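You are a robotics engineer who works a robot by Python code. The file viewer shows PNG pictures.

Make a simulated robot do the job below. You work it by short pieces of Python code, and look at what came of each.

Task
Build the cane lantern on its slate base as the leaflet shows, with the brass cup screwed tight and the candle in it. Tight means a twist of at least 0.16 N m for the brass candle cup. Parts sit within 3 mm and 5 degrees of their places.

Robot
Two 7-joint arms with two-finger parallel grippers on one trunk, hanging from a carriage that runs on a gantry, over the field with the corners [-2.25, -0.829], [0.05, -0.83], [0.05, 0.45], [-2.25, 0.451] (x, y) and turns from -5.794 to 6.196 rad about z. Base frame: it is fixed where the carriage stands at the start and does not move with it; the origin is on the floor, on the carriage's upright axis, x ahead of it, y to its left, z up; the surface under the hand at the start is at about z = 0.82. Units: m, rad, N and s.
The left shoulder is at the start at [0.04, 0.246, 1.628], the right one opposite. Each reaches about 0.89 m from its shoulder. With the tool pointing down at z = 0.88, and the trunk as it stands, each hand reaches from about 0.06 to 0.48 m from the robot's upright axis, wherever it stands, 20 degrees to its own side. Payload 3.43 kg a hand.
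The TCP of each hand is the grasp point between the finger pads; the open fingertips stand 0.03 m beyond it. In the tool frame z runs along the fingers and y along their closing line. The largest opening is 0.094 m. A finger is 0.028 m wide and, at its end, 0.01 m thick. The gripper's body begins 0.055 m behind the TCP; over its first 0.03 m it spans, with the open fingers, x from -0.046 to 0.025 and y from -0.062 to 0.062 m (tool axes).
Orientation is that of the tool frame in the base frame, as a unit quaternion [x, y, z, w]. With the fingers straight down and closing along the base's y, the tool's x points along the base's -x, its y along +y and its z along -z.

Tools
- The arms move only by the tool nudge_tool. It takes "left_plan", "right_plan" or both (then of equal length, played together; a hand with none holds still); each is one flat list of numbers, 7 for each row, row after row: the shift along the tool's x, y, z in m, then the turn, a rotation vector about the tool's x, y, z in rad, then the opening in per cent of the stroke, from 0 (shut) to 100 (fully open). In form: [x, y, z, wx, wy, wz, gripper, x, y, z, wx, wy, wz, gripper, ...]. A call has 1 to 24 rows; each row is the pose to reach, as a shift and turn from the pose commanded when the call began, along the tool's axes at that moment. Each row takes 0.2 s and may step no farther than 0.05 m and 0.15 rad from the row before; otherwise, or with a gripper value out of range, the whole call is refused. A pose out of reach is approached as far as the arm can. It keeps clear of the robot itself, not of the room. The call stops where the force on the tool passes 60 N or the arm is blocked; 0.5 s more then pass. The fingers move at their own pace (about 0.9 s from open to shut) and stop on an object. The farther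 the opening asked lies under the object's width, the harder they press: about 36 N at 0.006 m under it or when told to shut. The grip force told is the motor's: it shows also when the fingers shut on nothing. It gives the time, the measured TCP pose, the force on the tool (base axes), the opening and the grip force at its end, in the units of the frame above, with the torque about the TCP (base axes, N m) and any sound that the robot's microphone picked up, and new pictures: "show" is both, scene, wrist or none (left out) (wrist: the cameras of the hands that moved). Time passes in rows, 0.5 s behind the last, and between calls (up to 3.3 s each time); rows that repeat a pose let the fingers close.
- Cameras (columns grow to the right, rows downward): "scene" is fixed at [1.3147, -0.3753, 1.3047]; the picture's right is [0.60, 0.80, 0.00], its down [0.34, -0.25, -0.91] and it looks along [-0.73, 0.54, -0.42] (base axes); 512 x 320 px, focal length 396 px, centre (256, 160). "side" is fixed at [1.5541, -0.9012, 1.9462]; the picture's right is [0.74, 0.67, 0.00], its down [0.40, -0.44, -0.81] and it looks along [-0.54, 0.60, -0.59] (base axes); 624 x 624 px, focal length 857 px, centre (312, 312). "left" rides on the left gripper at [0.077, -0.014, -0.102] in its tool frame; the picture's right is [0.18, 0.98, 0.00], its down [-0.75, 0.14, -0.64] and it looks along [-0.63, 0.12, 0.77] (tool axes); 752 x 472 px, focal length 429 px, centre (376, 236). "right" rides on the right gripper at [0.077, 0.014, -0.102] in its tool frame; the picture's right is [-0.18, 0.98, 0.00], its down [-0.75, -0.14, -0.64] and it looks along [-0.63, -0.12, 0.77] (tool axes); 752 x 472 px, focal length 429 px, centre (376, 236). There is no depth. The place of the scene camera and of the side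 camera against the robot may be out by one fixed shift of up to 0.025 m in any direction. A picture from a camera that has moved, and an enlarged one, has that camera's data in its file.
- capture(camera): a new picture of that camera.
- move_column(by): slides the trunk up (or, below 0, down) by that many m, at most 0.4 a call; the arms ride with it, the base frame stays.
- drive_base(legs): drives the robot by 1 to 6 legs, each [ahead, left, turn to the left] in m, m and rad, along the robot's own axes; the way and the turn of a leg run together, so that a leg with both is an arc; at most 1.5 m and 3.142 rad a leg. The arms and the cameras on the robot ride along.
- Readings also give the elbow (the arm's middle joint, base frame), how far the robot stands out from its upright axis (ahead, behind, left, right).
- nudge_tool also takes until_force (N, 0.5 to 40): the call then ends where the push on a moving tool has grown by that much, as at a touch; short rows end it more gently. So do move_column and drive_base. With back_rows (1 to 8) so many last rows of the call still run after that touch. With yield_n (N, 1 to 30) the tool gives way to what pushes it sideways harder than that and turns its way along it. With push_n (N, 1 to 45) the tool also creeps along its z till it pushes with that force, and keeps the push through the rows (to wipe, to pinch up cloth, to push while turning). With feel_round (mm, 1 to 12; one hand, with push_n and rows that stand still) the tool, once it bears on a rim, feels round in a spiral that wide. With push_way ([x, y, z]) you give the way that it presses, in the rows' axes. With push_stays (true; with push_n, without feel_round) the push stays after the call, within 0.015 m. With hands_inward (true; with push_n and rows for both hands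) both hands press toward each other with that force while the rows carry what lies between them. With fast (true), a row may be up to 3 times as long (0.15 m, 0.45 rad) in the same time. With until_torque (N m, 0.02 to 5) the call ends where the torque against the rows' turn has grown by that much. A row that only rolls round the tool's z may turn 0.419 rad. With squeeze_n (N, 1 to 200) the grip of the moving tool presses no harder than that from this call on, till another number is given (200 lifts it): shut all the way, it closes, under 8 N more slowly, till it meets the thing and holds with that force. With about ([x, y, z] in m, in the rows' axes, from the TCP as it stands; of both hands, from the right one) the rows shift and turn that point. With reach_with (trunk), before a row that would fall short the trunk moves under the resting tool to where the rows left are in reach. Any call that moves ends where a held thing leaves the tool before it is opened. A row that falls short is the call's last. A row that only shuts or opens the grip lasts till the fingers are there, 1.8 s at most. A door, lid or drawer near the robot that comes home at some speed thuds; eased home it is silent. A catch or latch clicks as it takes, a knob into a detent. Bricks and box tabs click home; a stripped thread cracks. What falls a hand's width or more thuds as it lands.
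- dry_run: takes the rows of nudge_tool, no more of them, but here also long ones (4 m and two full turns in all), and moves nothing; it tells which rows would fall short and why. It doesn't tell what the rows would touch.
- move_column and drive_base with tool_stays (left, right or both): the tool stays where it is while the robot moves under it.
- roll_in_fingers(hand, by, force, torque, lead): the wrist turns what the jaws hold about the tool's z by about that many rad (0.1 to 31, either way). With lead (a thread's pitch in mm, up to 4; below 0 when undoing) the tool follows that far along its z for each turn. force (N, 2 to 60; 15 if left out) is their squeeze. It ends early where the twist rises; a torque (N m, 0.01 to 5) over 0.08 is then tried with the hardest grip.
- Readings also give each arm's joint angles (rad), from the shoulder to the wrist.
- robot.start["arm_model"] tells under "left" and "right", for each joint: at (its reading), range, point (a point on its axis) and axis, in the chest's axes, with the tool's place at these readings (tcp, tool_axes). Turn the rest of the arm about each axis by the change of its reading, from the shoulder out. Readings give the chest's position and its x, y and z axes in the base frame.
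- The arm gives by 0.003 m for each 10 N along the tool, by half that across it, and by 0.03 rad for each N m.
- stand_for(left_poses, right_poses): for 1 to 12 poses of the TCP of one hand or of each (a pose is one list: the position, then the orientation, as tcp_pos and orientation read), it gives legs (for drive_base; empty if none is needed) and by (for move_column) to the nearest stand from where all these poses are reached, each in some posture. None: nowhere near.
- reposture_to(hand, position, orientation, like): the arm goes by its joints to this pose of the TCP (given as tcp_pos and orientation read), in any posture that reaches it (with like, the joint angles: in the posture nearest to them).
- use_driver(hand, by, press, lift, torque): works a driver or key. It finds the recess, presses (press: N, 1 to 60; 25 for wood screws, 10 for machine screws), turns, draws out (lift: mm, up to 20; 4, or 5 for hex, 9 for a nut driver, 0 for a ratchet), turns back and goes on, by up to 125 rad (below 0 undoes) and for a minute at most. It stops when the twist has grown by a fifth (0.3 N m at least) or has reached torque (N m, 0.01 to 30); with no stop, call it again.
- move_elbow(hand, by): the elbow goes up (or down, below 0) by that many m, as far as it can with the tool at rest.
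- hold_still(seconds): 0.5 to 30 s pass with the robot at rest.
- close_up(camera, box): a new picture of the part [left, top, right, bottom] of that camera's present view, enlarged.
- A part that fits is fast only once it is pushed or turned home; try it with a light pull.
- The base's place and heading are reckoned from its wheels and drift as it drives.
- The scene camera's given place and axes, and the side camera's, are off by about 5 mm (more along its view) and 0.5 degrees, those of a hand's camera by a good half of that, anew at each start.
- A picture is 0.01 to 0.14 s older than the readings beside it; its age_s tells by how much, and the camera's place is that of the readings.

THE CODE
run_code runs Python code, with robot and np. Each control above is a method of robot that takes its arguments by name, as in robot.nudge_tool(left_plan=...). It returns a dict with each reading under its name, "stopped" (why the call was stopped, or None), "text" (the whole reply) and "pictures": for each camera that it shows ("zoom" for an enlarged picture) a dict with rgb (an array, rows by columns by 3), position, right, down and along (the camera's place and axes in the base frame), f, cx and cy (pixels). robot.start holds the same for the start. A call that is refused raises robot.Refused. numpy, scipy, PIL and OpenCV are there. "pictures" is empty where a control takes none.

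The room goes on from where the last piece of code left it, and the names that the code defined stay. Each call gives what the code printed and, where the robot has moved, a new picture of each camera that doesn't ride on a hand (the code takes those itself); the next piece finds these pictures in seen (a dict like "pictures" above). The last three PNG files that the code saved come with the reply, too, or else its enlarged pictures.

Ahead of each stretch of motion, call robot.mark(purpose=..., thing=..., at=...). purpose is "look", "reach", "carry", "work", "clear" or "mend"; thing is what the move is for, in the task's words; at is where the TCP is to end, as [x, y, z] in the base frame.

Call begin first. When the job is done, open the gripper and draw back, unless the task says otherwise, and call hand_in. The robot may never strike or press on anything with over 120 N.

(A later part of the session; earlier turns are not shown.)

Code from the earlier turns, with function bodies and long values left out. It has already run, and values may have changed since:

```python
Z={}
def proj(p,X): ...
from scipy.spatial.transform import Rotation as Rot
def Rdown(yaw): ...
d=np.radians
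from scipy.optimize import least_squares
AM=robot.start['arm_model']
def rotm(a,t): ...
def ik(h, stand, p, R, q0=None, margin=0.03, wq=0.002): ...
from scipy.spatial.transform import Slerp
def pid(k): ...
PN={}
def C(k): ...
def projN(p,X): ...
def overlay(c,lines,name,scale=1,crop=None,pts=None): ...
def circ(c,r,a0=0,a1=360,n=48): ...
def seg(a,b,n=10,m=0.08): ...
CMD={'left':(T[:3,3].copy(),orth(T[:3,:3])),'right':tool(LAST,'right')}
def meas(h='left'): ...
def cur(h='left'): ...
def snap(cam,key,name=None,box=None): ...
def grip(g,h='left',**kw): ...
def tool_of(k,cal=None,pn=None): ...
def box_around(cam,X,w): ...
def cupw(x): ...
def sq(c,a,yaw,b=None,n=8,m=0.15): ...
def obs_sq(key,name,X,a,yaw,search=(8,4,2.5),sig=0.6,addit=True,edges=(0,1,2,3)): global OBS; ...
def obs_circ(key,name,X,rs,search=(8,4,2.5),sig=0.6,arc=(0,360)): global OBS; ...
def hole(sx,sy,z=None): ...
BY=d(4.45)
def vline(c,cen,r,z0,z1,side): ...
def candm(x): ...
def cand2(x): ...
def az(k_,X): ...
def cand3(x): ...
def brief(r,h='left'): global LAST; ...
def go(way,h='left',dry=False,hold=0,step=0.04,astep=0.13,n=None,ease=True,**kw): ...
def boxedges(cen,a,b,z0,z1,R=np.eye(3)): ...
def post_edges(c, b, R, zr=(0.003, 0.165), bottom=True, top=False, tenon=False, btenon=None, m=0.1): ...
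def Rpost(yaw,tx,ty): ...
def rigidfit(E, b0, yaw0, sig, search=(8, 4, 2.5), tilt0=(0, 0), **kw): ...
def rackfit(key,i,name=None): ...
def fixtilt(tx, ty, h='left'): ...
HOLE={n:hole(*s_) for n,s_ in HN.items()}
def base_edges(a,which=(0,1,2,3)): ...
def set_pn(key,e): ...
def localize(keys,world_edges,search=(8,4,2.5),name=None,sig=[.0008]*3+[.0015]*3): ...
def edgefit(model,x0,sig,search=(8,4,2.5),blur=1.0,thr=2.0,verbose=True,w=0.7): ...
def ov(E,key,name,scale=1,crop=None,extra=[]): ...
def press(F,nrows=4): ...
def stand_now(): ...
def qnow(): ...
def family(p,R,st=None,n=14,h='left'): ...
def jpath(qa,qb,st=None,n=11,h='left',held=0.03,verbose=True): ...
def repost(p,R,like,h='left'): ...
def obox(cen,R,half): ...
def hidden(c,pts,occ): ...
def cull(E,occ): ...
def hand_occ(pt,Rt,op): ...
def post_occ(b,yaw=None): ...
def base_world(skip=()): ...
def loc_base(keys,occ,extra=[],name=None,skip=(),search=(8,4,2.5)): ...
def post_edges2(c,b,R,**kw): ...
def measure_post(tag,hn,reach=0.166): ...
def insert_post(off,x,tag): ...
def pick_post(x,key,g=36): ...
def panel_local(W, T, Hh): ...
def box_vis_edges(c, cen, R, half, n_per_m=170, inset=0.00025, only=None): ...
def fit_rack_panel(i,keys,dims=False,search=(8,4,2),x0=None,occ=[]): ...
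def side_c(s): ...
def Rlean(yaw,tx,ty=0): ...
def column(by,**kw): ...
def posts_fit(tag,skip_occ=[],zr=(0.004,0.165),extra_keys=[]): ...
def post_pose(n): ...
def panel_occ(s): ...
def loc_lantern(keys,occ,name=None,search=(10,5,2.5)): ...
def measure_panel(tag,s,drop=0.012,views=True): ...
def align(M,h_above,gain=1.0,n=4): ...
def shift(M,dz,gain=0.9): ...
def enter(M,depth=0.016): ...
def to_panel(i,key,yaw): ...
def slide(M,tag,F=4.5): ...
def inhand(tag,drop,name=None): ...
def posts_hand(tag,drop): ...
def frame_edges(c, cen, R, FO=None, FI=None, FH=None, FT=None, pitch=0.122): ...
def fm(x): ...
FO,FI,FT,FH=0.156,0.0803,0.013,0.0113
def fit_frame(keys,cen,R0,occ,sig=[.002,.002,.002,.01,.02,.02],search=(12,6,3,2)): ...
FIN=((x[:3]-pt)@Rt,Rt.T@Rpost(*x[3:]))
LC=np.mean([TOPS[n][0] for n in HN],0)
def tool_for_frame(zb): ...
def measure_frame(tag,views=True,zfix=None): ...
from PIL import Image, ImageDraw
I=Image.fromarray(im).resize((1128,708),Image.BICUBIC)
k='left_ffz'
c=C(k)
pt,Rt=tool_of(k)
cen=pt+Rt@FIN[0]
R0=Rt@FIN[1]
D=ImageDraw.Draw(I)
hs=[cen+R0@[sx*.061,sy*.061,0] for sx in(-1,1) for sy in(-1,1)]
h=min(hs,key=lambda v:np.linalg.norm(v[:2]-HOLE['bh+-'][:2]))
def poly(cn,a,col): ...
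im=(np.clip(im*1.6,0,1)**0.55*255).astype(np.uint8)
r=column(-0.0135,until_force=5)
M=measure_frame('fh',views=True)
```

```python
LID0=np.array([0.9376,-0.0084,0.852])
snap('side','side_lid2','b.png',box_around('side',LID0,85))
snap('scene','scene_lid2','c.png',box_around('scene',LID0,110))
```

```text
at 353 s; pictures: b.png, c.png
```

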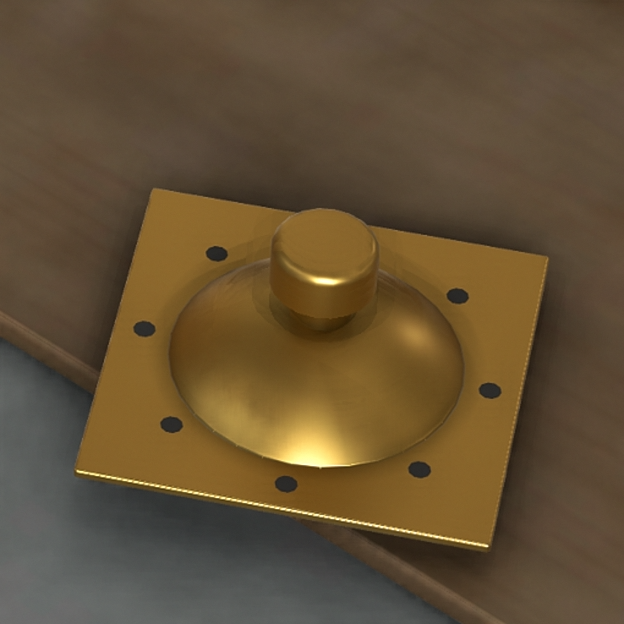

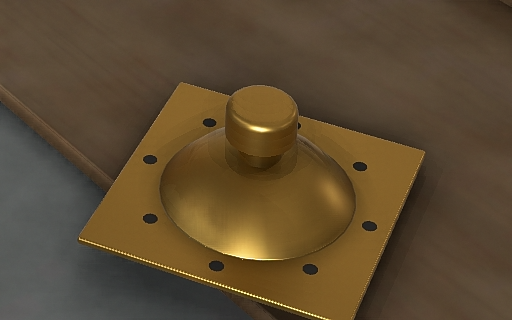

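```python
from scipy import ndimage as ndi
def dots(key):
    im=Z[key]['rgb'].astype(float);m=(np.abs(im[...,0]-im[...,2])<16)&(im.mean(-1)<62)
    lab,n=ndi.label(ndi.binary_opening(m,iterations=1));out=[]
    for i in range(1,n+1):
        yy,xx=np.nonzero(lab==i)
        if 60<len(yy)<400 and np.ptp(xx)<26 and np.ptp(yy)<22: out.append((xx.mean()+.5,yy.mean()+.5,len(yy)))
    return np.array(out)
Ds=dots('side_lid2');Dc=dots('scene_lid2');print(Ds.round(1));print(Dc.round(1))
cs,cc=C('side_lid2'),C('scene_lid2')
def vents(x): return np.array([[x[0]+x[4]*np.cos(x[3]+d(22.5+45*i)),x[1]+x[4]*np.sin(x[3]+d(22.5+45*i)),x[2]] for i in range(8)])
def res(x):
    V=vents(x);r=[]
    for c,Dd in((cs,Ds),(cc,Dc)):
        uv=projN(c,V)
        for q in Dd[:,:2]:
            j=np.linalg.norm(uv-q,axis=1).argmin();r+=list(uv[j]-q)
    return np.array(r)
s=least_squares(res,[0.9376,-0.0084,0.837,d(28),0.042],x_scale=[1e-3,1e-3,1e-3,.01,1e-3],loss='soft_l1');print(s.x,np.degrees(s.x[3]),s.fun.round(1))
LV=s.x
```

```text
[[216.9 253.9 185. ]
 [457.6 296.2 194. ]
 [144.5 329.2 197. ]
 [490.1 390.7 203. ]
 [171.7 424.8 208. ]
 [419.6 469.7 215. ]
 [286.2 484.1 223. ]]
[[150.4 159.6  63. ]
 [360.  166.5  64. ]
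 [150.1 218.7  73. ]
 [369.4 226.2  77. ]
 [216.5 266.   85. ]
 [310.3 269.3  88. ]]
[ 0.9388 -0.0077  0.8371  0.0989  0.0423] 5.667182495547916 [ 0.1  0.2  0.2  0.  -0.1  0.1 -0.  -0.1 -0.1 -0.   0.1 -0.2 -0.1 -0.1 -0.2  0.2  0.   0.1  0.2 -0.   0.2 -0.1 -0.1 -0.  -0.1 -0.1]
at 353 s; pictures: none, as the robot has not moved
```

```python
LY=LV[3]+d(22.5);LT=np.array(LV[:3])
def cyl_edges(c,cen,r,z0,z1,R=np.eye(3),far=True,near=True):
    v=R.T@(c['position']-cen);az=np.degrees(np.arctan2(v[1],v[0]));out=[]
    for s_ in(-90,90):
        e=np.array([r*np.cos(d(az+s_)),r*np.sin(d(az+s_)),0]);out.append(seg(e+[0,0,z0],e+[0,0,z1],6,0.25))
    if near: out.append(circ([0,0,z0],r,az-70,az+70,14))
    if far: out.append(circ([0,0,z1],r-0.0008,az+110,az+250,14))
    return out
def mdl(x):
    a,r,z0,z1,rd,dx,dy=x;E=[];R=rotm([0,0,1],LY)
    for c in(cs,cc):
        E+=[(c,LT+L@R.T) for L in sq([0,0,0],a,0,n=14,m=0.05)]
        E+=[(c,LT+[dx,dy,0]+L) for L in cyl_edges(c,LT,r,z0,z1)]
        v=c['position']-LT;az=np.degrees(np.arctan2(v[1],v[0]));E.append((c,circ(LT,rd,az-80,az+80,20)))
    return E
x=edgefit(mdl,[0.099,0.0122,0.026,0.039,0.035,0,0],[.003,.002,.003,.003,.003,1e-5,1e-5],search=(10,6,3,2))
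LX=x;E=mdl(x);ov(E,'side_lid2','b.png',1.6);ov(E,'scene_lid2','c.png',2)
```

```text
fit [0.0996 0.0128 0.0267 0.039  0.0355 0.     0.    ] n 223 med 0.31 sd [0.11 0.09 0.16 0.16 0.11 0.01 0.01]
at 353 s; pictures: b.png, c.png
```

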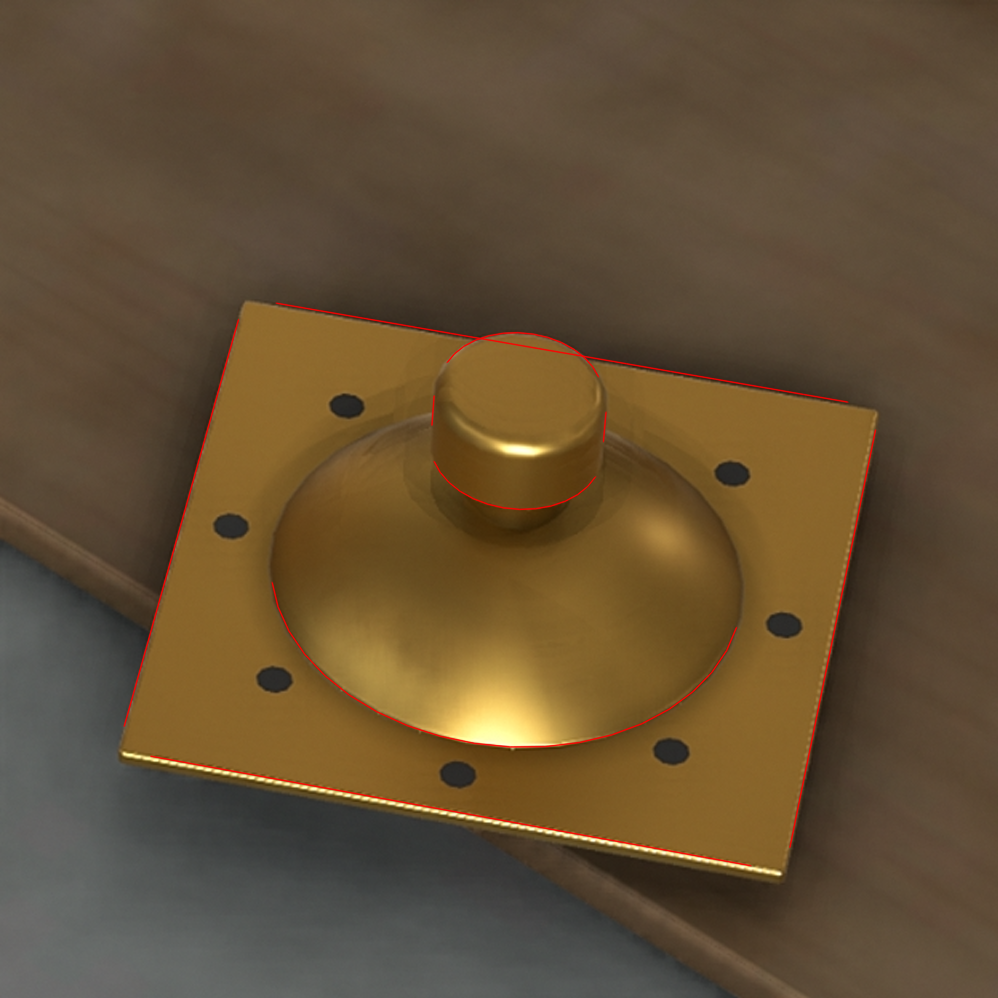

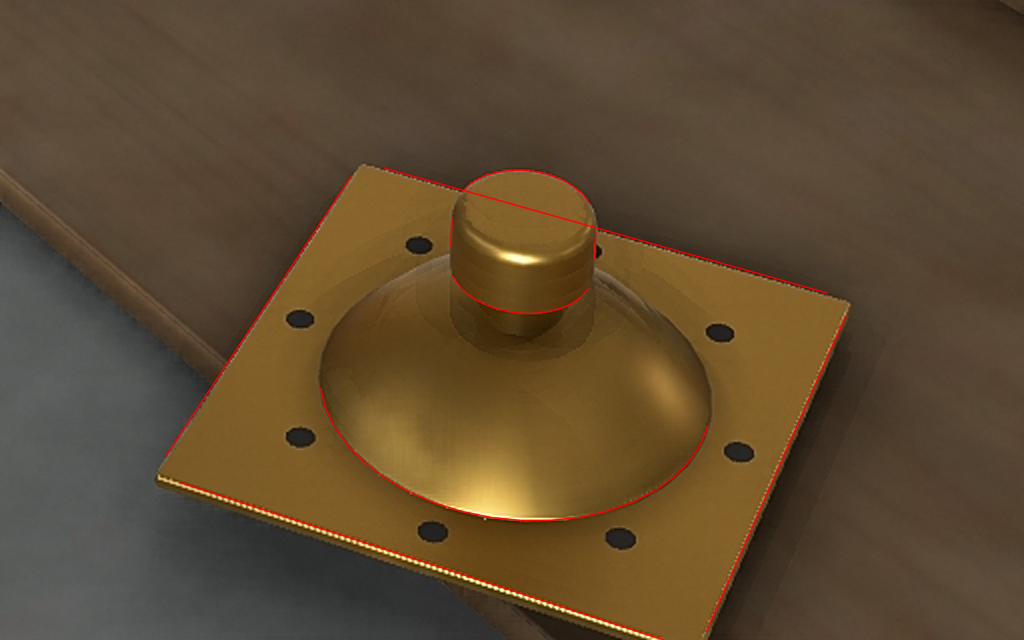

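```python
# dome top: junction of neck and dome, near side
for c,uv in((cc,(525/2,335/2)),(cs,(520/1.6,531/1.6))):
    v=c['position']-LT;az=np.arctan2(v[1],v[0]);zs=np.linspace(0.005,0.027,221)
    P_=np.array([LT+[0.007*np.cos(az),0.007*np.sin(az),z] for z in zs]);e=np.linalg.norm(projN(c,P_)-uv,axis=1);print('dome top',zs[e.argmin()],e.min())
def Rtilt(azf,th):
    # fingers lean outward toward azimuth azf by th; camera on the outer side
    return rotm([-np.sin(azf),np.cos(azf),0],-th)@Rdown(azf+np.pi)
print(Rtilt(d(-30),d(30)).round(2))
st=stand_now();print(st);rg=np.array(AM['left']['range']);print(rg)
KN=LT+[0,0,0.033];KG=np.array([0.3969,0.0427,1.0283+0.003+0.033])
for th in(25,30,35):
  for azf in(-25,-35,-45):
    for cz in(1.36,1.385):
        R=Rtilt(d(azf),d(th));p=KN-R[:,2]*0.021
        q,e,ea,pts=ik('left',(*st[:3],cz),p,R,qnow());
        R2=Rtilt(d(azf)+BY-LY,d(th));p2=KG-R2[:,2]*0.021
        q2,e2,ea2,pts2=ik('left',(*st[:3],1.6),p2,R2,q)
        print(th,azf,cz,'pick',q.round(2),round(e,4),'el',pts[3].round(2),'| place',q2.round(2),round(e2,4),'el',pts2[3].round(2))
```

```text
dome top 0.0172 3.853929833411641
dome top 0.0165 6.3997416722888785
[[ 0.75 -0.5   0.43]
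 [-0.43 -0.87 -0.25]
 [ 0.5   0.   -0.87]]
(0.0503, 0.2963, -1.45, 1.6137)
[[-1.1519  2.9671]
 [-0.4014  2.5656]
 [-2.5656  2.5656]
 [ 0.0349  2.5133]
 [-1.4661  1.4661]
 [-2.0071  2.0071]
 [-3.002   3.002 ]]
25 -25 1.36 pick [ 1.08  1.12 -2.    0.54 -0.5   0.26 -0.72] 0.0001 el [0.61 0.18 1.27] | place [ 0.94  1.06 -1.95  2.13 -0.7  -1.14 -0.23] 0.0 el [0.6  0.17 1.48]
25 -25 1.385 pick [ 0.99  1.01 -2.11  0.38 -0.38  0.37 -0.58] 0.0002 el [0.59 0.16 1.26] | place [ 1.    1.04 -2.02  2.13 -0.71 -1.13 -0.19] 0.0001 el [0.59 0.16 1.48]
25 -35 1.36 pick [ 1.07  1.15 -2.03  0.56 -0.4   0.33 -0.84] 0.0001 el [0.61 0.19 1.27] | place [ 0.99  1.13 -2.1   2.15 -0.32 -1.1  -0.7 ] 0.0 el [0.61 0.19 1.5 ]
25 -35 1.385 pick [ 0.96  1.04 -2.08  0.39 -0.3   0.42 -0.73] 0.0002 el [0.59 0.17 1.26] | place [ 1.02  1.13 -2.12  2.15 -0.32 -1.09 -0.69] 0.0 el [0.61 0.19 1.5 ]
25 -45 1.36 pick [ 1.04  1.15 -2.06  0.53 -0.31  0.43 -0.95] 0.0001 el [0.61 0.19 1.27] | place [ 1.    1.19 -2.16  2.16 -0.07 -1.01 -1.07] 0.0 el [0.62 0.21 1.5 ]
25 -45 1.385 pick [ 0.91  1.03 -2.1   0.33 -0.17  0.53 -0.81] 0.0003 el [0.59 0.18 1.25] | place [ 1.01  1.18 -2.18  2.16 -0.07 -1.01 -1.07] 0.0 el [0.62 0.2  1.5 ]
30 -25 1.36 pick [ 1.07  1.2  -1.95  0.71 -0.44  0.09 -0.72] 0.0001 el [0.62 0.2  1.28] | place [ 0.86  1.08 -1.95  2.14 -0.43 -1.27 -0.48] 0.0 el [0.6  0.19 1.47]
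30 -25 1.385 pick [ 0.97  1.11 -1.93  0.58 -0.38  0.14 -0.68] 0.0001 el [0.61 0.18 1.28] | place [ 0.84  1.08 -1.93  2.14 -0.41 -1.27 -0.5 ] 0.0 el [0.6  0.19 1.47]
30 -35 1.36 pick [ 1.06  1.23 -1.98  0.72 -0.33  0.17 -0.84] 0.0001 el [0.62 0.21 1.28] | place [ 1.03  1.1  -2.27  2.15  0.09 -1.18 -0.97] 0.0 el [0.6  0.18 1.49]
30 -35 1.385 pick [ 0.95  1.14 -1.96  0.59 -0.27  0.22 -0.8 ] 0.0001 el [0.61 0.19 1.28] | place [ 0.99  1.11 -2.24  2.15  0.11 -1.18 -1.  ] 0.0 el [0.61 0.19 1.49]
30 -45 1.36 pick [ 1.02  1.23 -2.    0.68 -0.23  0.28 -0.96] 0.0001 el [0.62 0.21 1.28] | place [ 0.92  1.17 -2.22  2.15  0.33 -1.05 -1.38] 0.0 el [0.61 0.21 1.49]
30 -45 1.385 pick [ 0.9   1.14 -1.96  0.53 -0.17  0.34 -0.92] 0.0001 el [0.61 0.2  1.27] | place [ 0.87  1.18 -2.16  2.15  0.34 -1.05 -1.41] 0.0001 el [0.61 0.22 1.49]
35 -25 1.36 pick [ 1.06  1.24 -1.96  0.82 -0.35 -0.05 -0.69] 0.0 el [0.62 0.21 1.28] | place [ 1.03  0.99 -2.24  2.13 -0.2  -1.37 -0.51] 0.0 el [0.59 0.15 1.48]
35 -25 1.385 pick [ 0.96  1.17 -1.93  0.71 -0.31 -0.   -0.66] 0.0001 el [0.61 0.2  1.28] | place [ 1.03  0.99 -2.24  2.13 -0.19 -1.37 -0.52] 0.0 el [0.59 0.15 1.48]
35 -35 1.36 pick [ 1.04  1.27 -1.99  0.82 -0.23  0.05 -0.82] 0.0 el [0.63 0.22 1.28] | place [ 1.09  0.96 -2.54  2.13  0.62 -1.26 -1.25] 0.0001 el [0.59 0.15 1.48]
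35 -35 1.385 pick [ 0.93  1.19 -1.96  0.7  -0.18  0.09 -0.78] 0.0001 el [0.62 0.21 1.29] | place [ 1.09  0.96 -2.54  2.13  0.62 -1.26 -1.25] 0.0001 el [0.59 0.15 1.48]
35 -45 1.36 pick [ 1.    1.28 -2.    0.78 -0.12  0.17 -0.93] 0.0001 el [0.63 0.23 1.28] | place [ 0.82  1.11 -2.26  2.12  0.76 -1.06 -1.69] 0.0001 el [0.6  0.21 1.47]
35 -45 1.385 pick [ 0.88  1.19 -1.95  0.65 -0.07  0.21 -0.89] 0.0001 el [0.61 0.21 1.28] | place [ 0.76  1.12 -2.19  2.12  0.76 -1.05 -1.72] 0.0001 el [0.6  0.22 1.47]
at 353 s; pictures: none, as the robot has not moved
```

```python
robot.mark(purpose='work',thing='top frame',at=[0.4564,0.0461,1.040])
r=press(11,3);print(r['text'][:200])
M=measure_frame('fi',views=False)
AZ=d(-35);TH=d(30);RL=Rtilt(AZ,TH)
PG=KN-RL[:,2]*0.021+RL[:,0]*0.002;print('grasp TCP',PG)
DZ=0.24
p0,R0=cur()
Rm=Slerp([0,1],Rot.from_matrix([R0,RL]))
way=[(p0+[0,0,0.028],R0,52),(p0+[0.008,0,0.058],R0,52),(np.array([0.56,0.04,1.128]),Rm(0.2).as_matrix(),56),(PG+[0,0,DZ],RL,62)]
t=go(way,dry=True)
```

```text
t=353.3 stop= p=[0.457  0.0456 1.0423] yaw=94.37 tilt=[ 0.01 -0.16] F=[-0.6, 1.3, 9.2] M=[0.05, -0.02, 0.04] open=0.0378 gf=36.2
   q=[1.138, 1.093, -2.126, 1.794, -0.665, -0.375, -1.037] elbow=[0.6046, 0.1668, 1.5267] chest=[0.0506, 0.2962, 1.6139]
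    ['left_mean force: [0.15, 1.06, 6.79]']
time: 353.3
left_tcp_pos: [0.457, 0.0456, 1.0423]
left_orientation: [0.734, -0.68, 0.001, 0.001]
left_force: [-0.6, 1.3, 9.2]
left_mean force: [0.15, 1.06, 6.79]
left_moment: [0.05, -0.02, 0.04]
left_
tool [0.456  0.0456 1.0422] [ 0.03 -0.15] 94.38 frame by readings [-0.98  0.87 -0.64]
fit [ 0.3971  0.0421  1.0284 -1.4922  0.001   0.0022] n 469 med 0.32 sd [0.18 0.15 0.1  1.33 0.81 0.94]
frame bottom - shoulders [-0.3352 -0.3423 -0.4914] yaw err 0.05 lean [0.06 0.12]
grasp TCP [ 0.9316 -0.0027  0.8893]
16 rows; every row is in reach
at 353 s; pictures: scene, side, 515_zoom.png, 516_zoom.png
```

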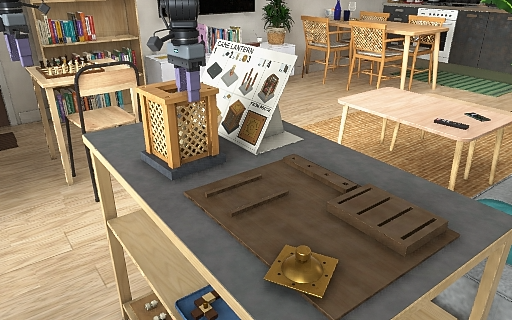

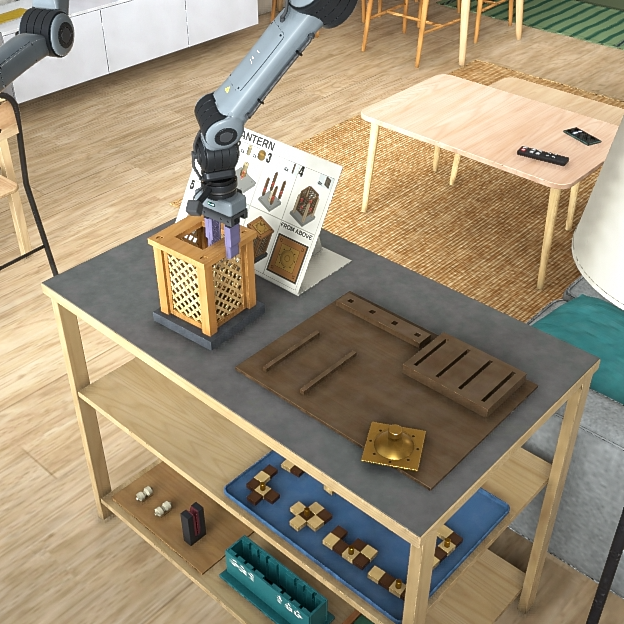

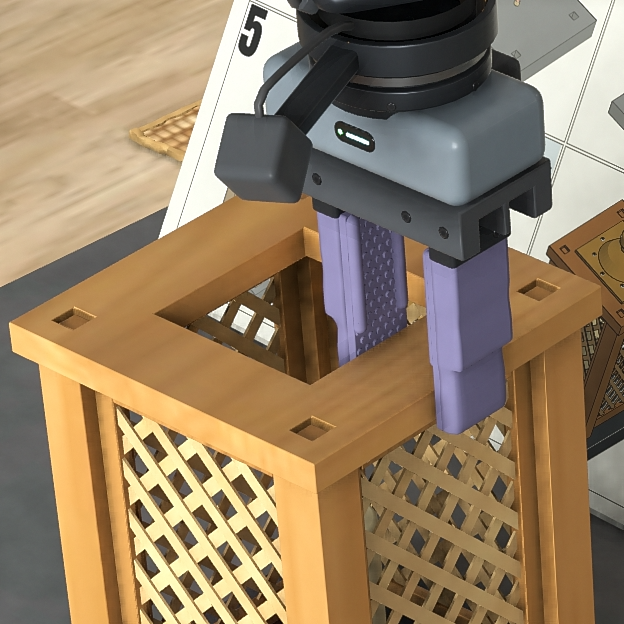

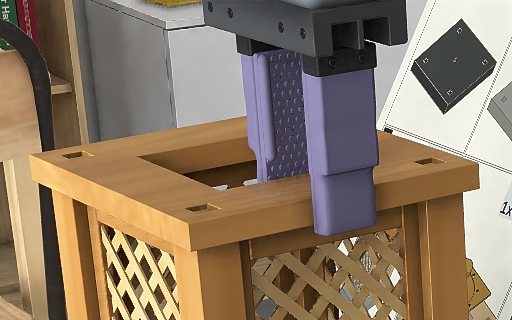

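```python
robot.mark(purpose='clear',thing='top frame',at=[0.464,0.046,1.10])
grip(54)
CMD['left']=(np.array([*CMD['left'][0][:2],meas()[0][2]]),CMD['left'][1])
p0,R0=cur()
way=[(p0+[0,0,0.03],R0,54),(p0+[0.008,0,0.061],R0,54),(np.array([0.56,0.04,1.128]),Rm(0.2).as_matrix(),56),(PG+[0,0,DZ],RL,62)]
robot.mark(purpose='reach',thing='brass lid',at=[float(v) for v in PG])
r=go(way)
print(meas()[0]-(PG+[0,0,DZ]),np.degrees(Rot.from_matrix(meas()[1]@RL.T).as_rotvec()))
if not r['stopped'] and 'short' not in r['text']:
    r=column(-(DZ-0.04))
    print(meas()[0]-PG)
    snap('left','left_lid1','a.png')
```

```text
t=354.5 stop= p=[0.457  0.0456 1.0423] yaw=94.37 tilt=[ 0.01 -0.16] F=[-0.3, 0.0, 0.5] M=[-0.03, -0.01, -0.05] open=0.0514 gf=0.1
   q=[1.14, 1.094, -2.126, 1.794, -0.665, -0.375, -1.038] elbow=[0.6046, 0.1668, 1.5267] chest=[0.0503, 0.2963, 1.6138]
    ['left_mean force: [-0.08, 0.4, 0.1]']
t=358.4 stop= p=[ 0.9326 -0.0018  1.1259] yaw=145.21 tilt=[ 23.48 -16.53] F=[0.8, -1.2, -1.1] M=[0.01, 0.02, 0.02] open=0.0581 gf=0.0
   q=[0.97, 1.148, -1.972, 0.585, -0.278, 0.234, -0.801] elbow=[0.6094, 0.1944, 1.5119] chest=[0.0501, 0.2959, 1.6148]
[ 0.001   0.0009 -0.0034] [-0.1723  0.0289  0.1151]
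t=361.4 stop= p=[ 0.934  -0.0032  0.9268] yaw=145.21 tilt=[ 23.48 -16.53] F=[0.6, -0.4, 0.4] M=[-0.02, -0.01, -0.02] open=0.0581 gf=0.1
   q=[1.005, 1.147, -2.059, 0.599, -0.246, 0.239, -0.747] elbow=[0.6114, 0.1937, 1.3147] chest=[0.0505, 0.2958, 1.4167]
[ 0.0024 -0.0005  0.0375]
at 361 s; pictures: scene, side, a.png
```

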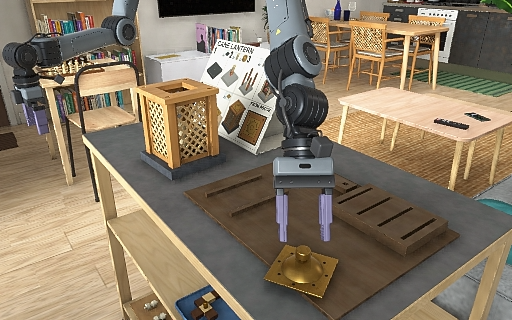

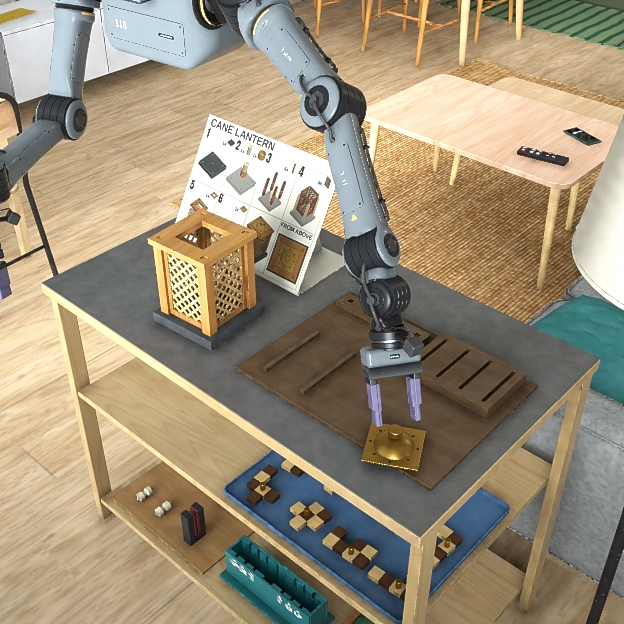

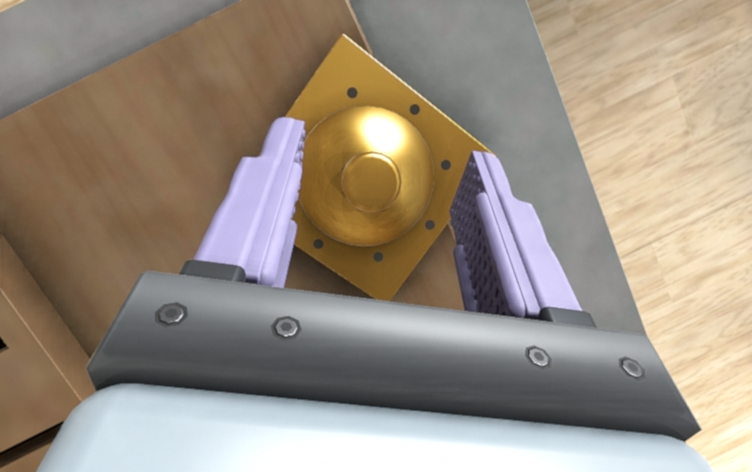

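```python
def blobs(key,pred,rad):
    # dark vents near predicted pixel places
    im=Z[key]['rgb'].astype(float);out=[]
    for i,(u,v) in enumerate(pred):
        x0,y0=int(u-rad),int(v-rad)
        if x0<0 or y0<0 or x0+2*rad>=im.shape[1] or y0+2*rad>=im.shape[0]: continue
        w=im[y0:y0+2*rad+1,x0:x0+2*rad+1];g=w[...,0]
        bg=np.median(w.reshape(-1,3),axis=0)
        if bg[0]-bg[2]<45: continue
        m=(g<(bg[0]+g.min())/2)&(bg[0]-g.min()>35)
        lab,n=ndi.label(m)
        best=None
        for j in range(1,n+1):
            yy,xx=np.nonzero(lab==j)
            if xx.min()==0 or yy.min()==0 or xx.max()==2*rad or yy.max()==2*rad or len(xx)<12: continue
            col=w[yy,xx].min(0)
            if col[0]-col[2]>30: continue
            if best is None or len(xx)>best[3]: best=(i,x0+xx.mean()+.5,y0+yy.mean()+.5,len(xx))
        if best: out.append(best)
    return np.array(out)
VL=np.array([[LV[4]*np.cos(d(45*i)),LV[4]*np.sin(d(45*i)),0] for i in range(8)])
def lid_fit(keys,cen,yaw,tilt=(0,0),sig=[.004,.004,.004,.05,.002,.002],rads=None):
    obs=[]
    for n,k in enumerate(keys):
        c=C(k);P_=cen+VL@Rpost(yaw,*tilt).T;uv=projN(c,P_);sc=c['f']/((cen-c['position'])@c['along'])
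        B=blobs(k,uv,int(sc*(rads or 0.0065)))
        if len(B):
            B=B[B[:,3]>0.7*np.median(B[:,3])];obs.append((c,B))
        print(k,len(B),'vents')
    x0=np.array([*cen,yaw,*tilt])
    def raw(x): return np.concatenate([(projN(c,x[:3]+VL[B[:,0].astype(int)]@Rpost(*x[3:]).T)-B[:,1:3]).ravel() for c,B in obs])
    s=least_squares(lambda x:np.concatenate([raw(x)/0.25,(x-x0)/sig]),x0,x_scale=sig,loss='soft_l1')
    print('lid',s.x[:3],'yaw',np.degrees(s.x[3]).round(2),'lean',np.degrees(s.x[4:]).round(2),'res',np.abs(raw(s.x)).max().round(2),'sd',(np.sqrt(np.diag(np.linalg.inv(s.jac.T@s.jac)))*1000).round(2))
    return s.x
k='left_lid1';PN.pop(pid(k),None)
x=lid_fit([k],LT,LY)
pt,Rt=tool_of(k);print('tool',pt)
kn=x[:3]+[0,0,0.033]
print('knob in tool after 37.5 mm down',Rt.T@(kn-(pt-[0,0,0.0375]))*1000)
c=C(k);R=Rpost(*x[3:])
overlay(c,[x[:3]+L@R.T for L in sq([0,0,0],0.0996,0)+[circ([0,0,0.038],0.0128),circ([0,0,0],0.0355)]],'a.png',2,None)
snap('side','side_g1','b.png',box_around('side',LT+[0,0,0.04],100));snap('scene','scene_g1','c.png',box_around('scene',LT+[0,0,0.04],170))
```

```text
left_lid1 6 vents
lid [ 0.9407 -0.0064  0.838 ] yaw 28.23 lean [-0.    0.01] res 0.16 sd [0.07 0.07 0.3  1.5  1.99 1.99]
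tool [ 0.9334 -0.0018  0.9267]
knob in tool after 37.5 mm down [-1.6584 -0.5405 20.0573]
at 361 s; pictures: a.png, b.png, c.png
```

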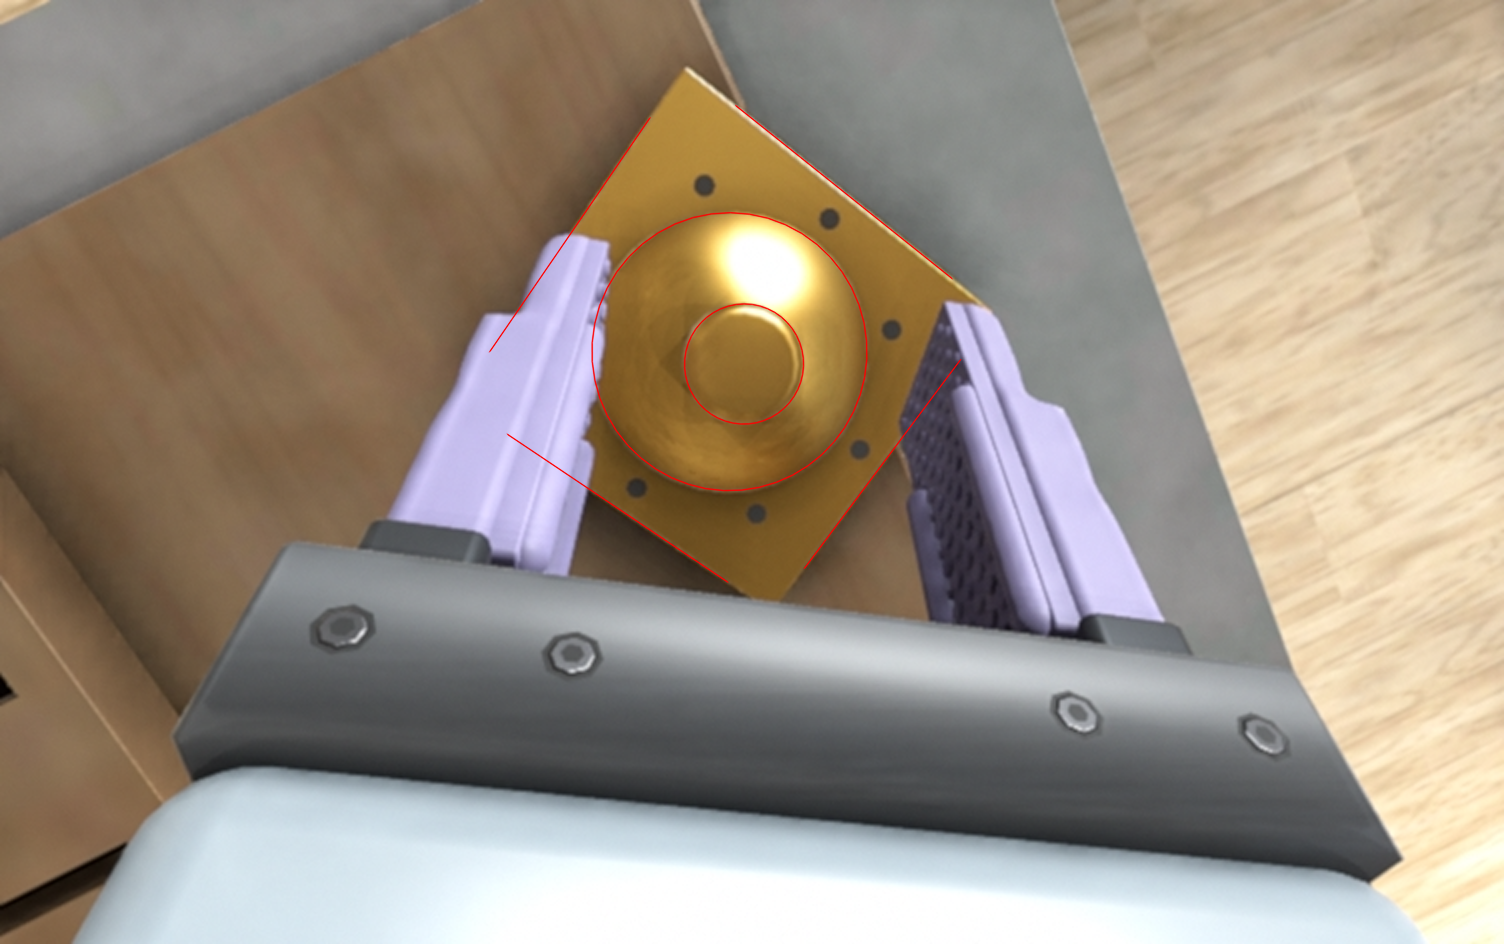

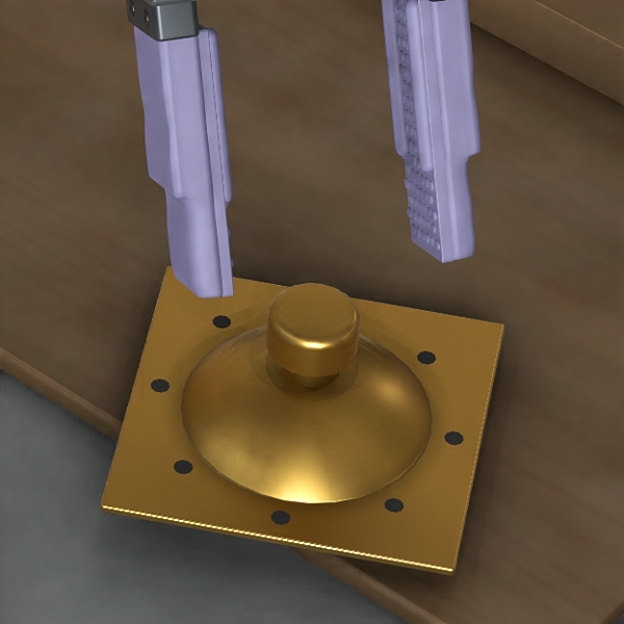

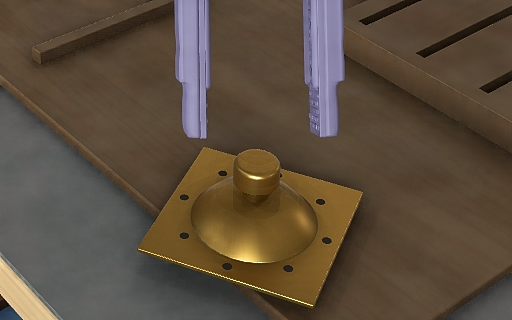

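```python
r=column(-0.0366,until_force=5)
k='left_lid2';snap('left',k,'a.png');PN.pop(pid(k),None)
x=lid_fit([k],LT+[0.0015,0.001,0],LY)
pt,Rt=tool_of(k);kn=x[:3]+[0,0,0.033];kt=Rt.T@(kn-pt);print('knob in tool',kt*1000)
if not r['stopped'] and abs(kt[1])<0.0025 and 0.0185<kt[2]<0.0235 and abs(kt[0])<0.005:
    r=grip(0)
    k='left_lid3';snap('left',k,'a.png');PN.pop(pid(k),None)
    x=lid_fit([k],x[:3],LY)
    pt,Rt=tool_of(k);print('knob in tool',Rt.T@(x[:3]+[0,0,0.033]-pt)*1000)
snap('side','side_g2','b.png',box_around('side',LT+[0,0,0.03],90));snap('scene','scene_g2','c.png',box_around('scene',LT+[0,0,0.03],130))
```

```text
t=364.4 stop= p=[ 0.9326 -0.0023  0.8914] yaw=145.21 tilt=[ 23.48 -16.53] F=[0.1, -0.1, -0.2] M=[0.01, -0.03, 0.0] open=0.0581 gf=0.1
   q=[1.018, 1.15, -2.068, 0.606, -0.248, 0.237, -0.745] elbow=[0.6121, 0.1902, 1.2769] chest=[0.05, 0.2971, 1.3766]
left_lid2 4 vents
lid [ 0.9396 -0.0066  0.8383] yaw 28.24 lean [-0.    0.01] res 0.12 sd [0.06 0.06 0.24 1.38 1.99 1.99]
knob in tool [-2.9698 -0.5773 20.8918]
t=365.3 stop= p=[ 0.9339 -0.0022  0.8904] yaw=145.21 tilt=[ 23.48 -16.53] F=[-1.3, 0.5, 0.5] M=[0.02, 0.0, -0.04] open=0.0249 gf=36.5
   q=[1.016, 1.15, -2.068, 0.604, -0.248, 0.239, -0.745] elbow=[0.6121, 0.1902, 1.2769] chest=[0.0499, 0.2972, 1.3766]
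    ['left_mean force: [0.14, 0.14, -0.07]']
left_lid3 6 vents
lid [ 0.9398 -0.0067  0.8377] yaw 28.23 lean [-0.01  0.  ] res 0.09 sd [0.04 0.05 0.21 1.08 1.95 1.95]
knob in tool [-2.7725  0.0554 20.7266]
at 365 s; pictures: scene, side, a.png, b.png, c.png
```

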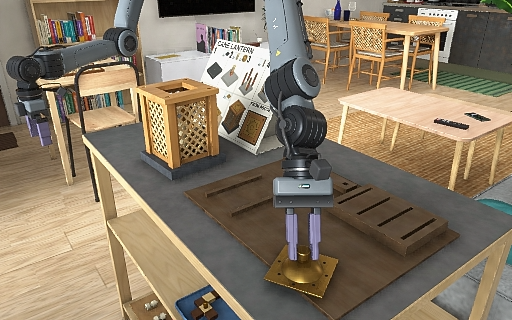

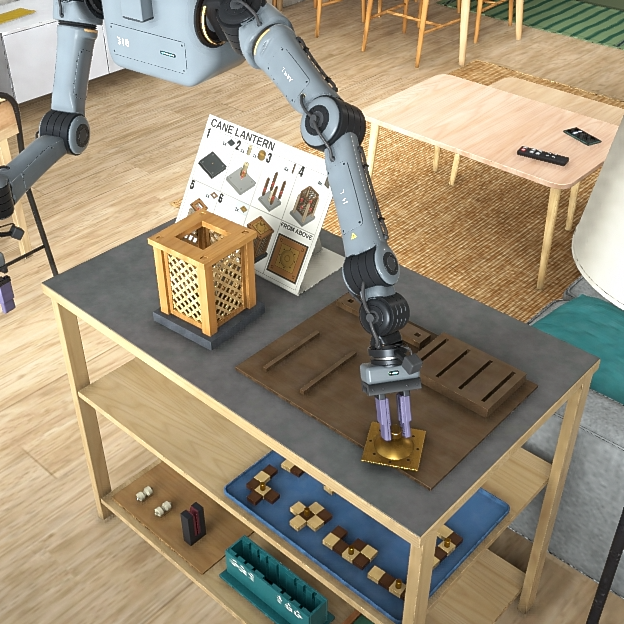

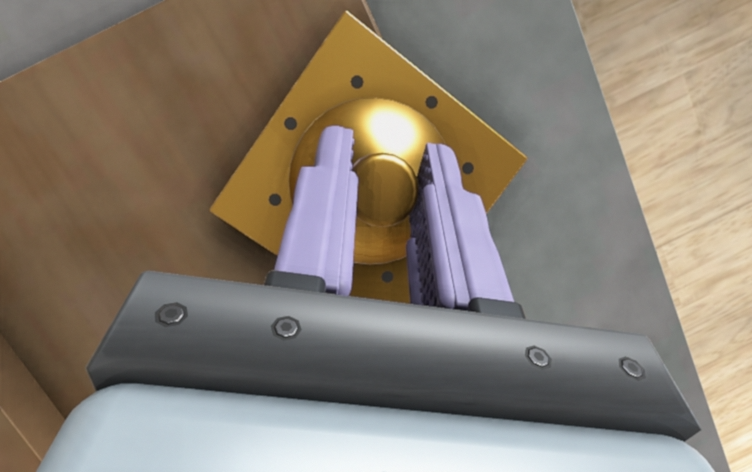

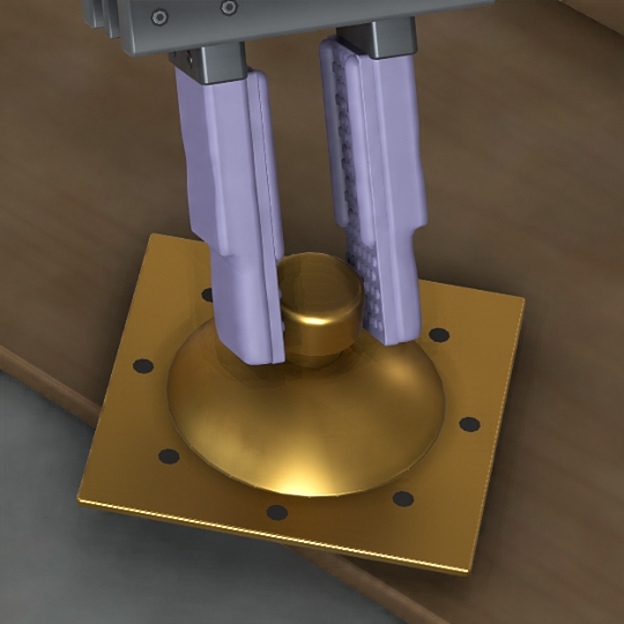

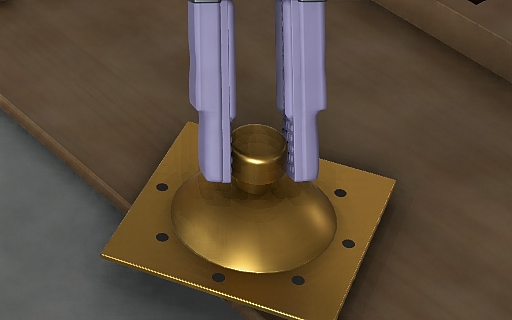

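```python
pt,Rt=tool_of('left_lid3');LIN=(Rt.T@(x[:3]-pt),Rt.T@Rpost(*x[3:]))
FC=M['x'].copy();FC[2]+=FT;print('frame top',FC)
robot.mark(purpose='carry',thing='brass lid',at=[0.393,0.05,1.085])
r=column(0.235)
k='left_lid4';snap('left',k,'a.png');PN.pop(pid(k),None);pt,Rt=tool_of(k)
R0=Rt@LIN[1];y0=np.arctan2(R0[1,0],R0[0,0])
x=lid_fit([k],pt+Rt@LIN[0],y0,tuple(R0[:2,2]),sig=[.004,.004,.004,.05,.03,.03])
print('expected',pt+Rt@LIN[0],np.degrees(y0),np.degrees(R0[:2,2]))
snap('side','side_g3','b.png',box_around('side',x[:3]+[0,0,0.015],110))
print(proj(C('scene_lid2'),x[:3]))
snap('scene','scene_g3','c.png',box_around('scene',x[:3]+[0,0,0.015],150))
```

```text
frame top [ 0.3971  0.0421  1.0284 -1.4922  0.001   0.0022]
t=368.8 stop= p=[ 0.9339 -0.0026  1.125 ] yaw=145.21 tilt=[ 23.48 -16.53] F=[0.3, -0.3, -1.5] M=[0.02, 0.05, 0.02] open=0.0249 gf=36.2
   q=[1.025, 1.162, -2.061, 0.621, -0.257, 0.23, -0.757] elbow=[0.6114, 0.1957, 1.5152] chest=[0.0502, 0.2961, 1.61]
left_lid4 5 vents
lid [ 0.9394 -0.0063  1.0729] yaw 28.22 lean [-0.01 -0.13] res 0.05 sd [ 0.05  0.08  0.35  1.31 13.24 12.18]
expected [ 0.9394 -0.0064  1.0728] 28.233894728445836 [-0.0335 -0.0961]
[ 297.5176 -406.008 ]
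at 369 s; pictures: scene, side, a.png, b.png, c.png
```

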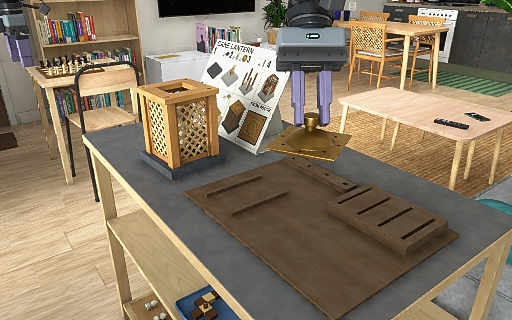

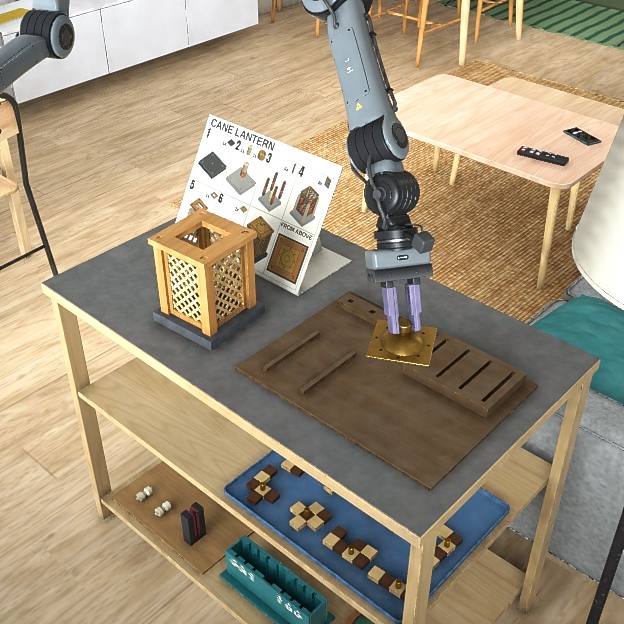

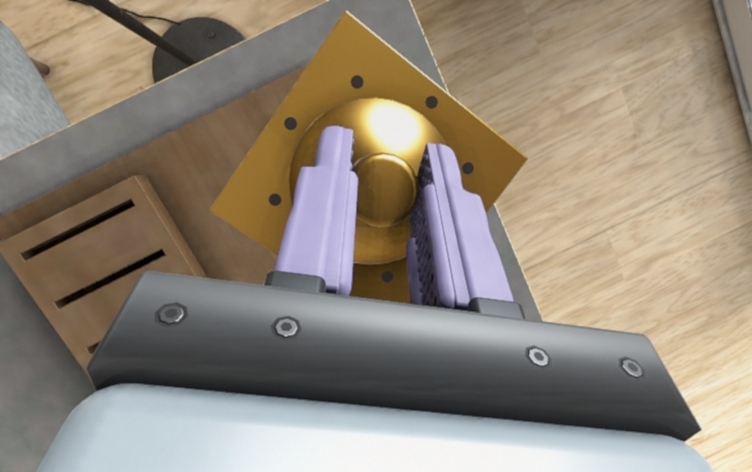

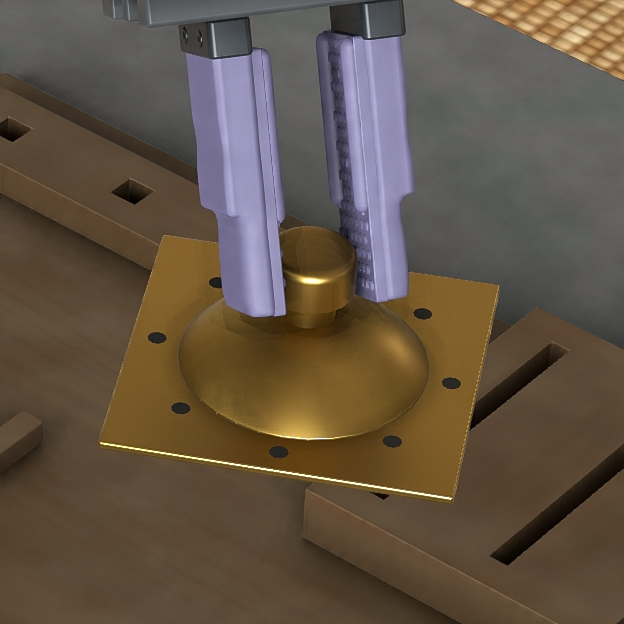

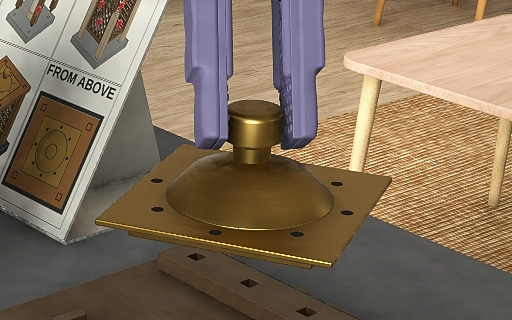

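```python
FYAW=FC[3]+np.pi/2
dy=FYAW-x[3];print(np.degrees(dy))
p0,R0=cur();pt,Rt=tool_of('left_lid4')
Rn=rotm([0,0,1],dy)@R0
def tcp_for(zt): return np.array([FC[0],FC[1],zt])-rotm([0,0,1],dy)@Rt@LIN[0]
print(p0-pt,tcp_for(1.0314))
way=[(tcp_for(1.068)+[0.06,-0.005,0],rotm([0,0,1],dy*0.92)@R0,0),(tcp_for(1.059)+[0.008,0,0],Rn,0),(tcp_for(1.049),Rn,0)]
t=go(way,dry=True,step=0.036)
if 'every row' in t:
    r=go(way,step=0.036)
    k='left_lid5';snap('left',k,'a.png');PN.pop(pid(k),None);pt,Rt=tool_of(k)
    R0=Rt@LIN[1];y0=np.arctan2(R0[1,0],R0[0,0])
    x=lid_fit([k],pt+Rt@LIN[0],y0,tuple(R0[:2,2]),sig=[.004,.004,.004,.05,.03,.03])
    print('expected',pt+Rt@LIN[0],np.degrees(y0),np.degrees(R0[:2,2]))
    snap('side','side_l5','b.png',box_around('side',LC+[0,0,0.02],115));snap('scene','scene_l5','c.png',box_around('scene',LC+[0,0,0.025],95))
```

```text
-23.720197087733407
[-0.0013 -0.0009  0.0025] [0.393  0.0489 1.0837]
18 rows; every row is in reach
t=372.9 stop= p=[0.3943 0.0504 1.0984] yaw=121.25 tilt=[ 14.69 -24.67] F=[0.0, 0.0, -2.1] M=[0.01, 0.03, 0.03] open=0.0249 gf=35.8
   q=[0.935, 1.143, -2.171, 2.162, 0.148, -1.171, -1.082] elbow=[0.6091, 0.2012, 1.4949] chest=[0.0503, 0.2955, 1.6116]
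left_lid5 6 vents
lid [0.3981 0.0436 1.0461] yaw 4.35 lean [-0.08 -0.03] res 0.11 sd [0.06 0.06 0.22 1.13 8.9  8.26]
expected [0.3981 0.0437 1.0462] 4.341462952008858 [-0.0968  0.0365]
at 373 s; pictures: scene, side, a.png, b.png, c.png
```

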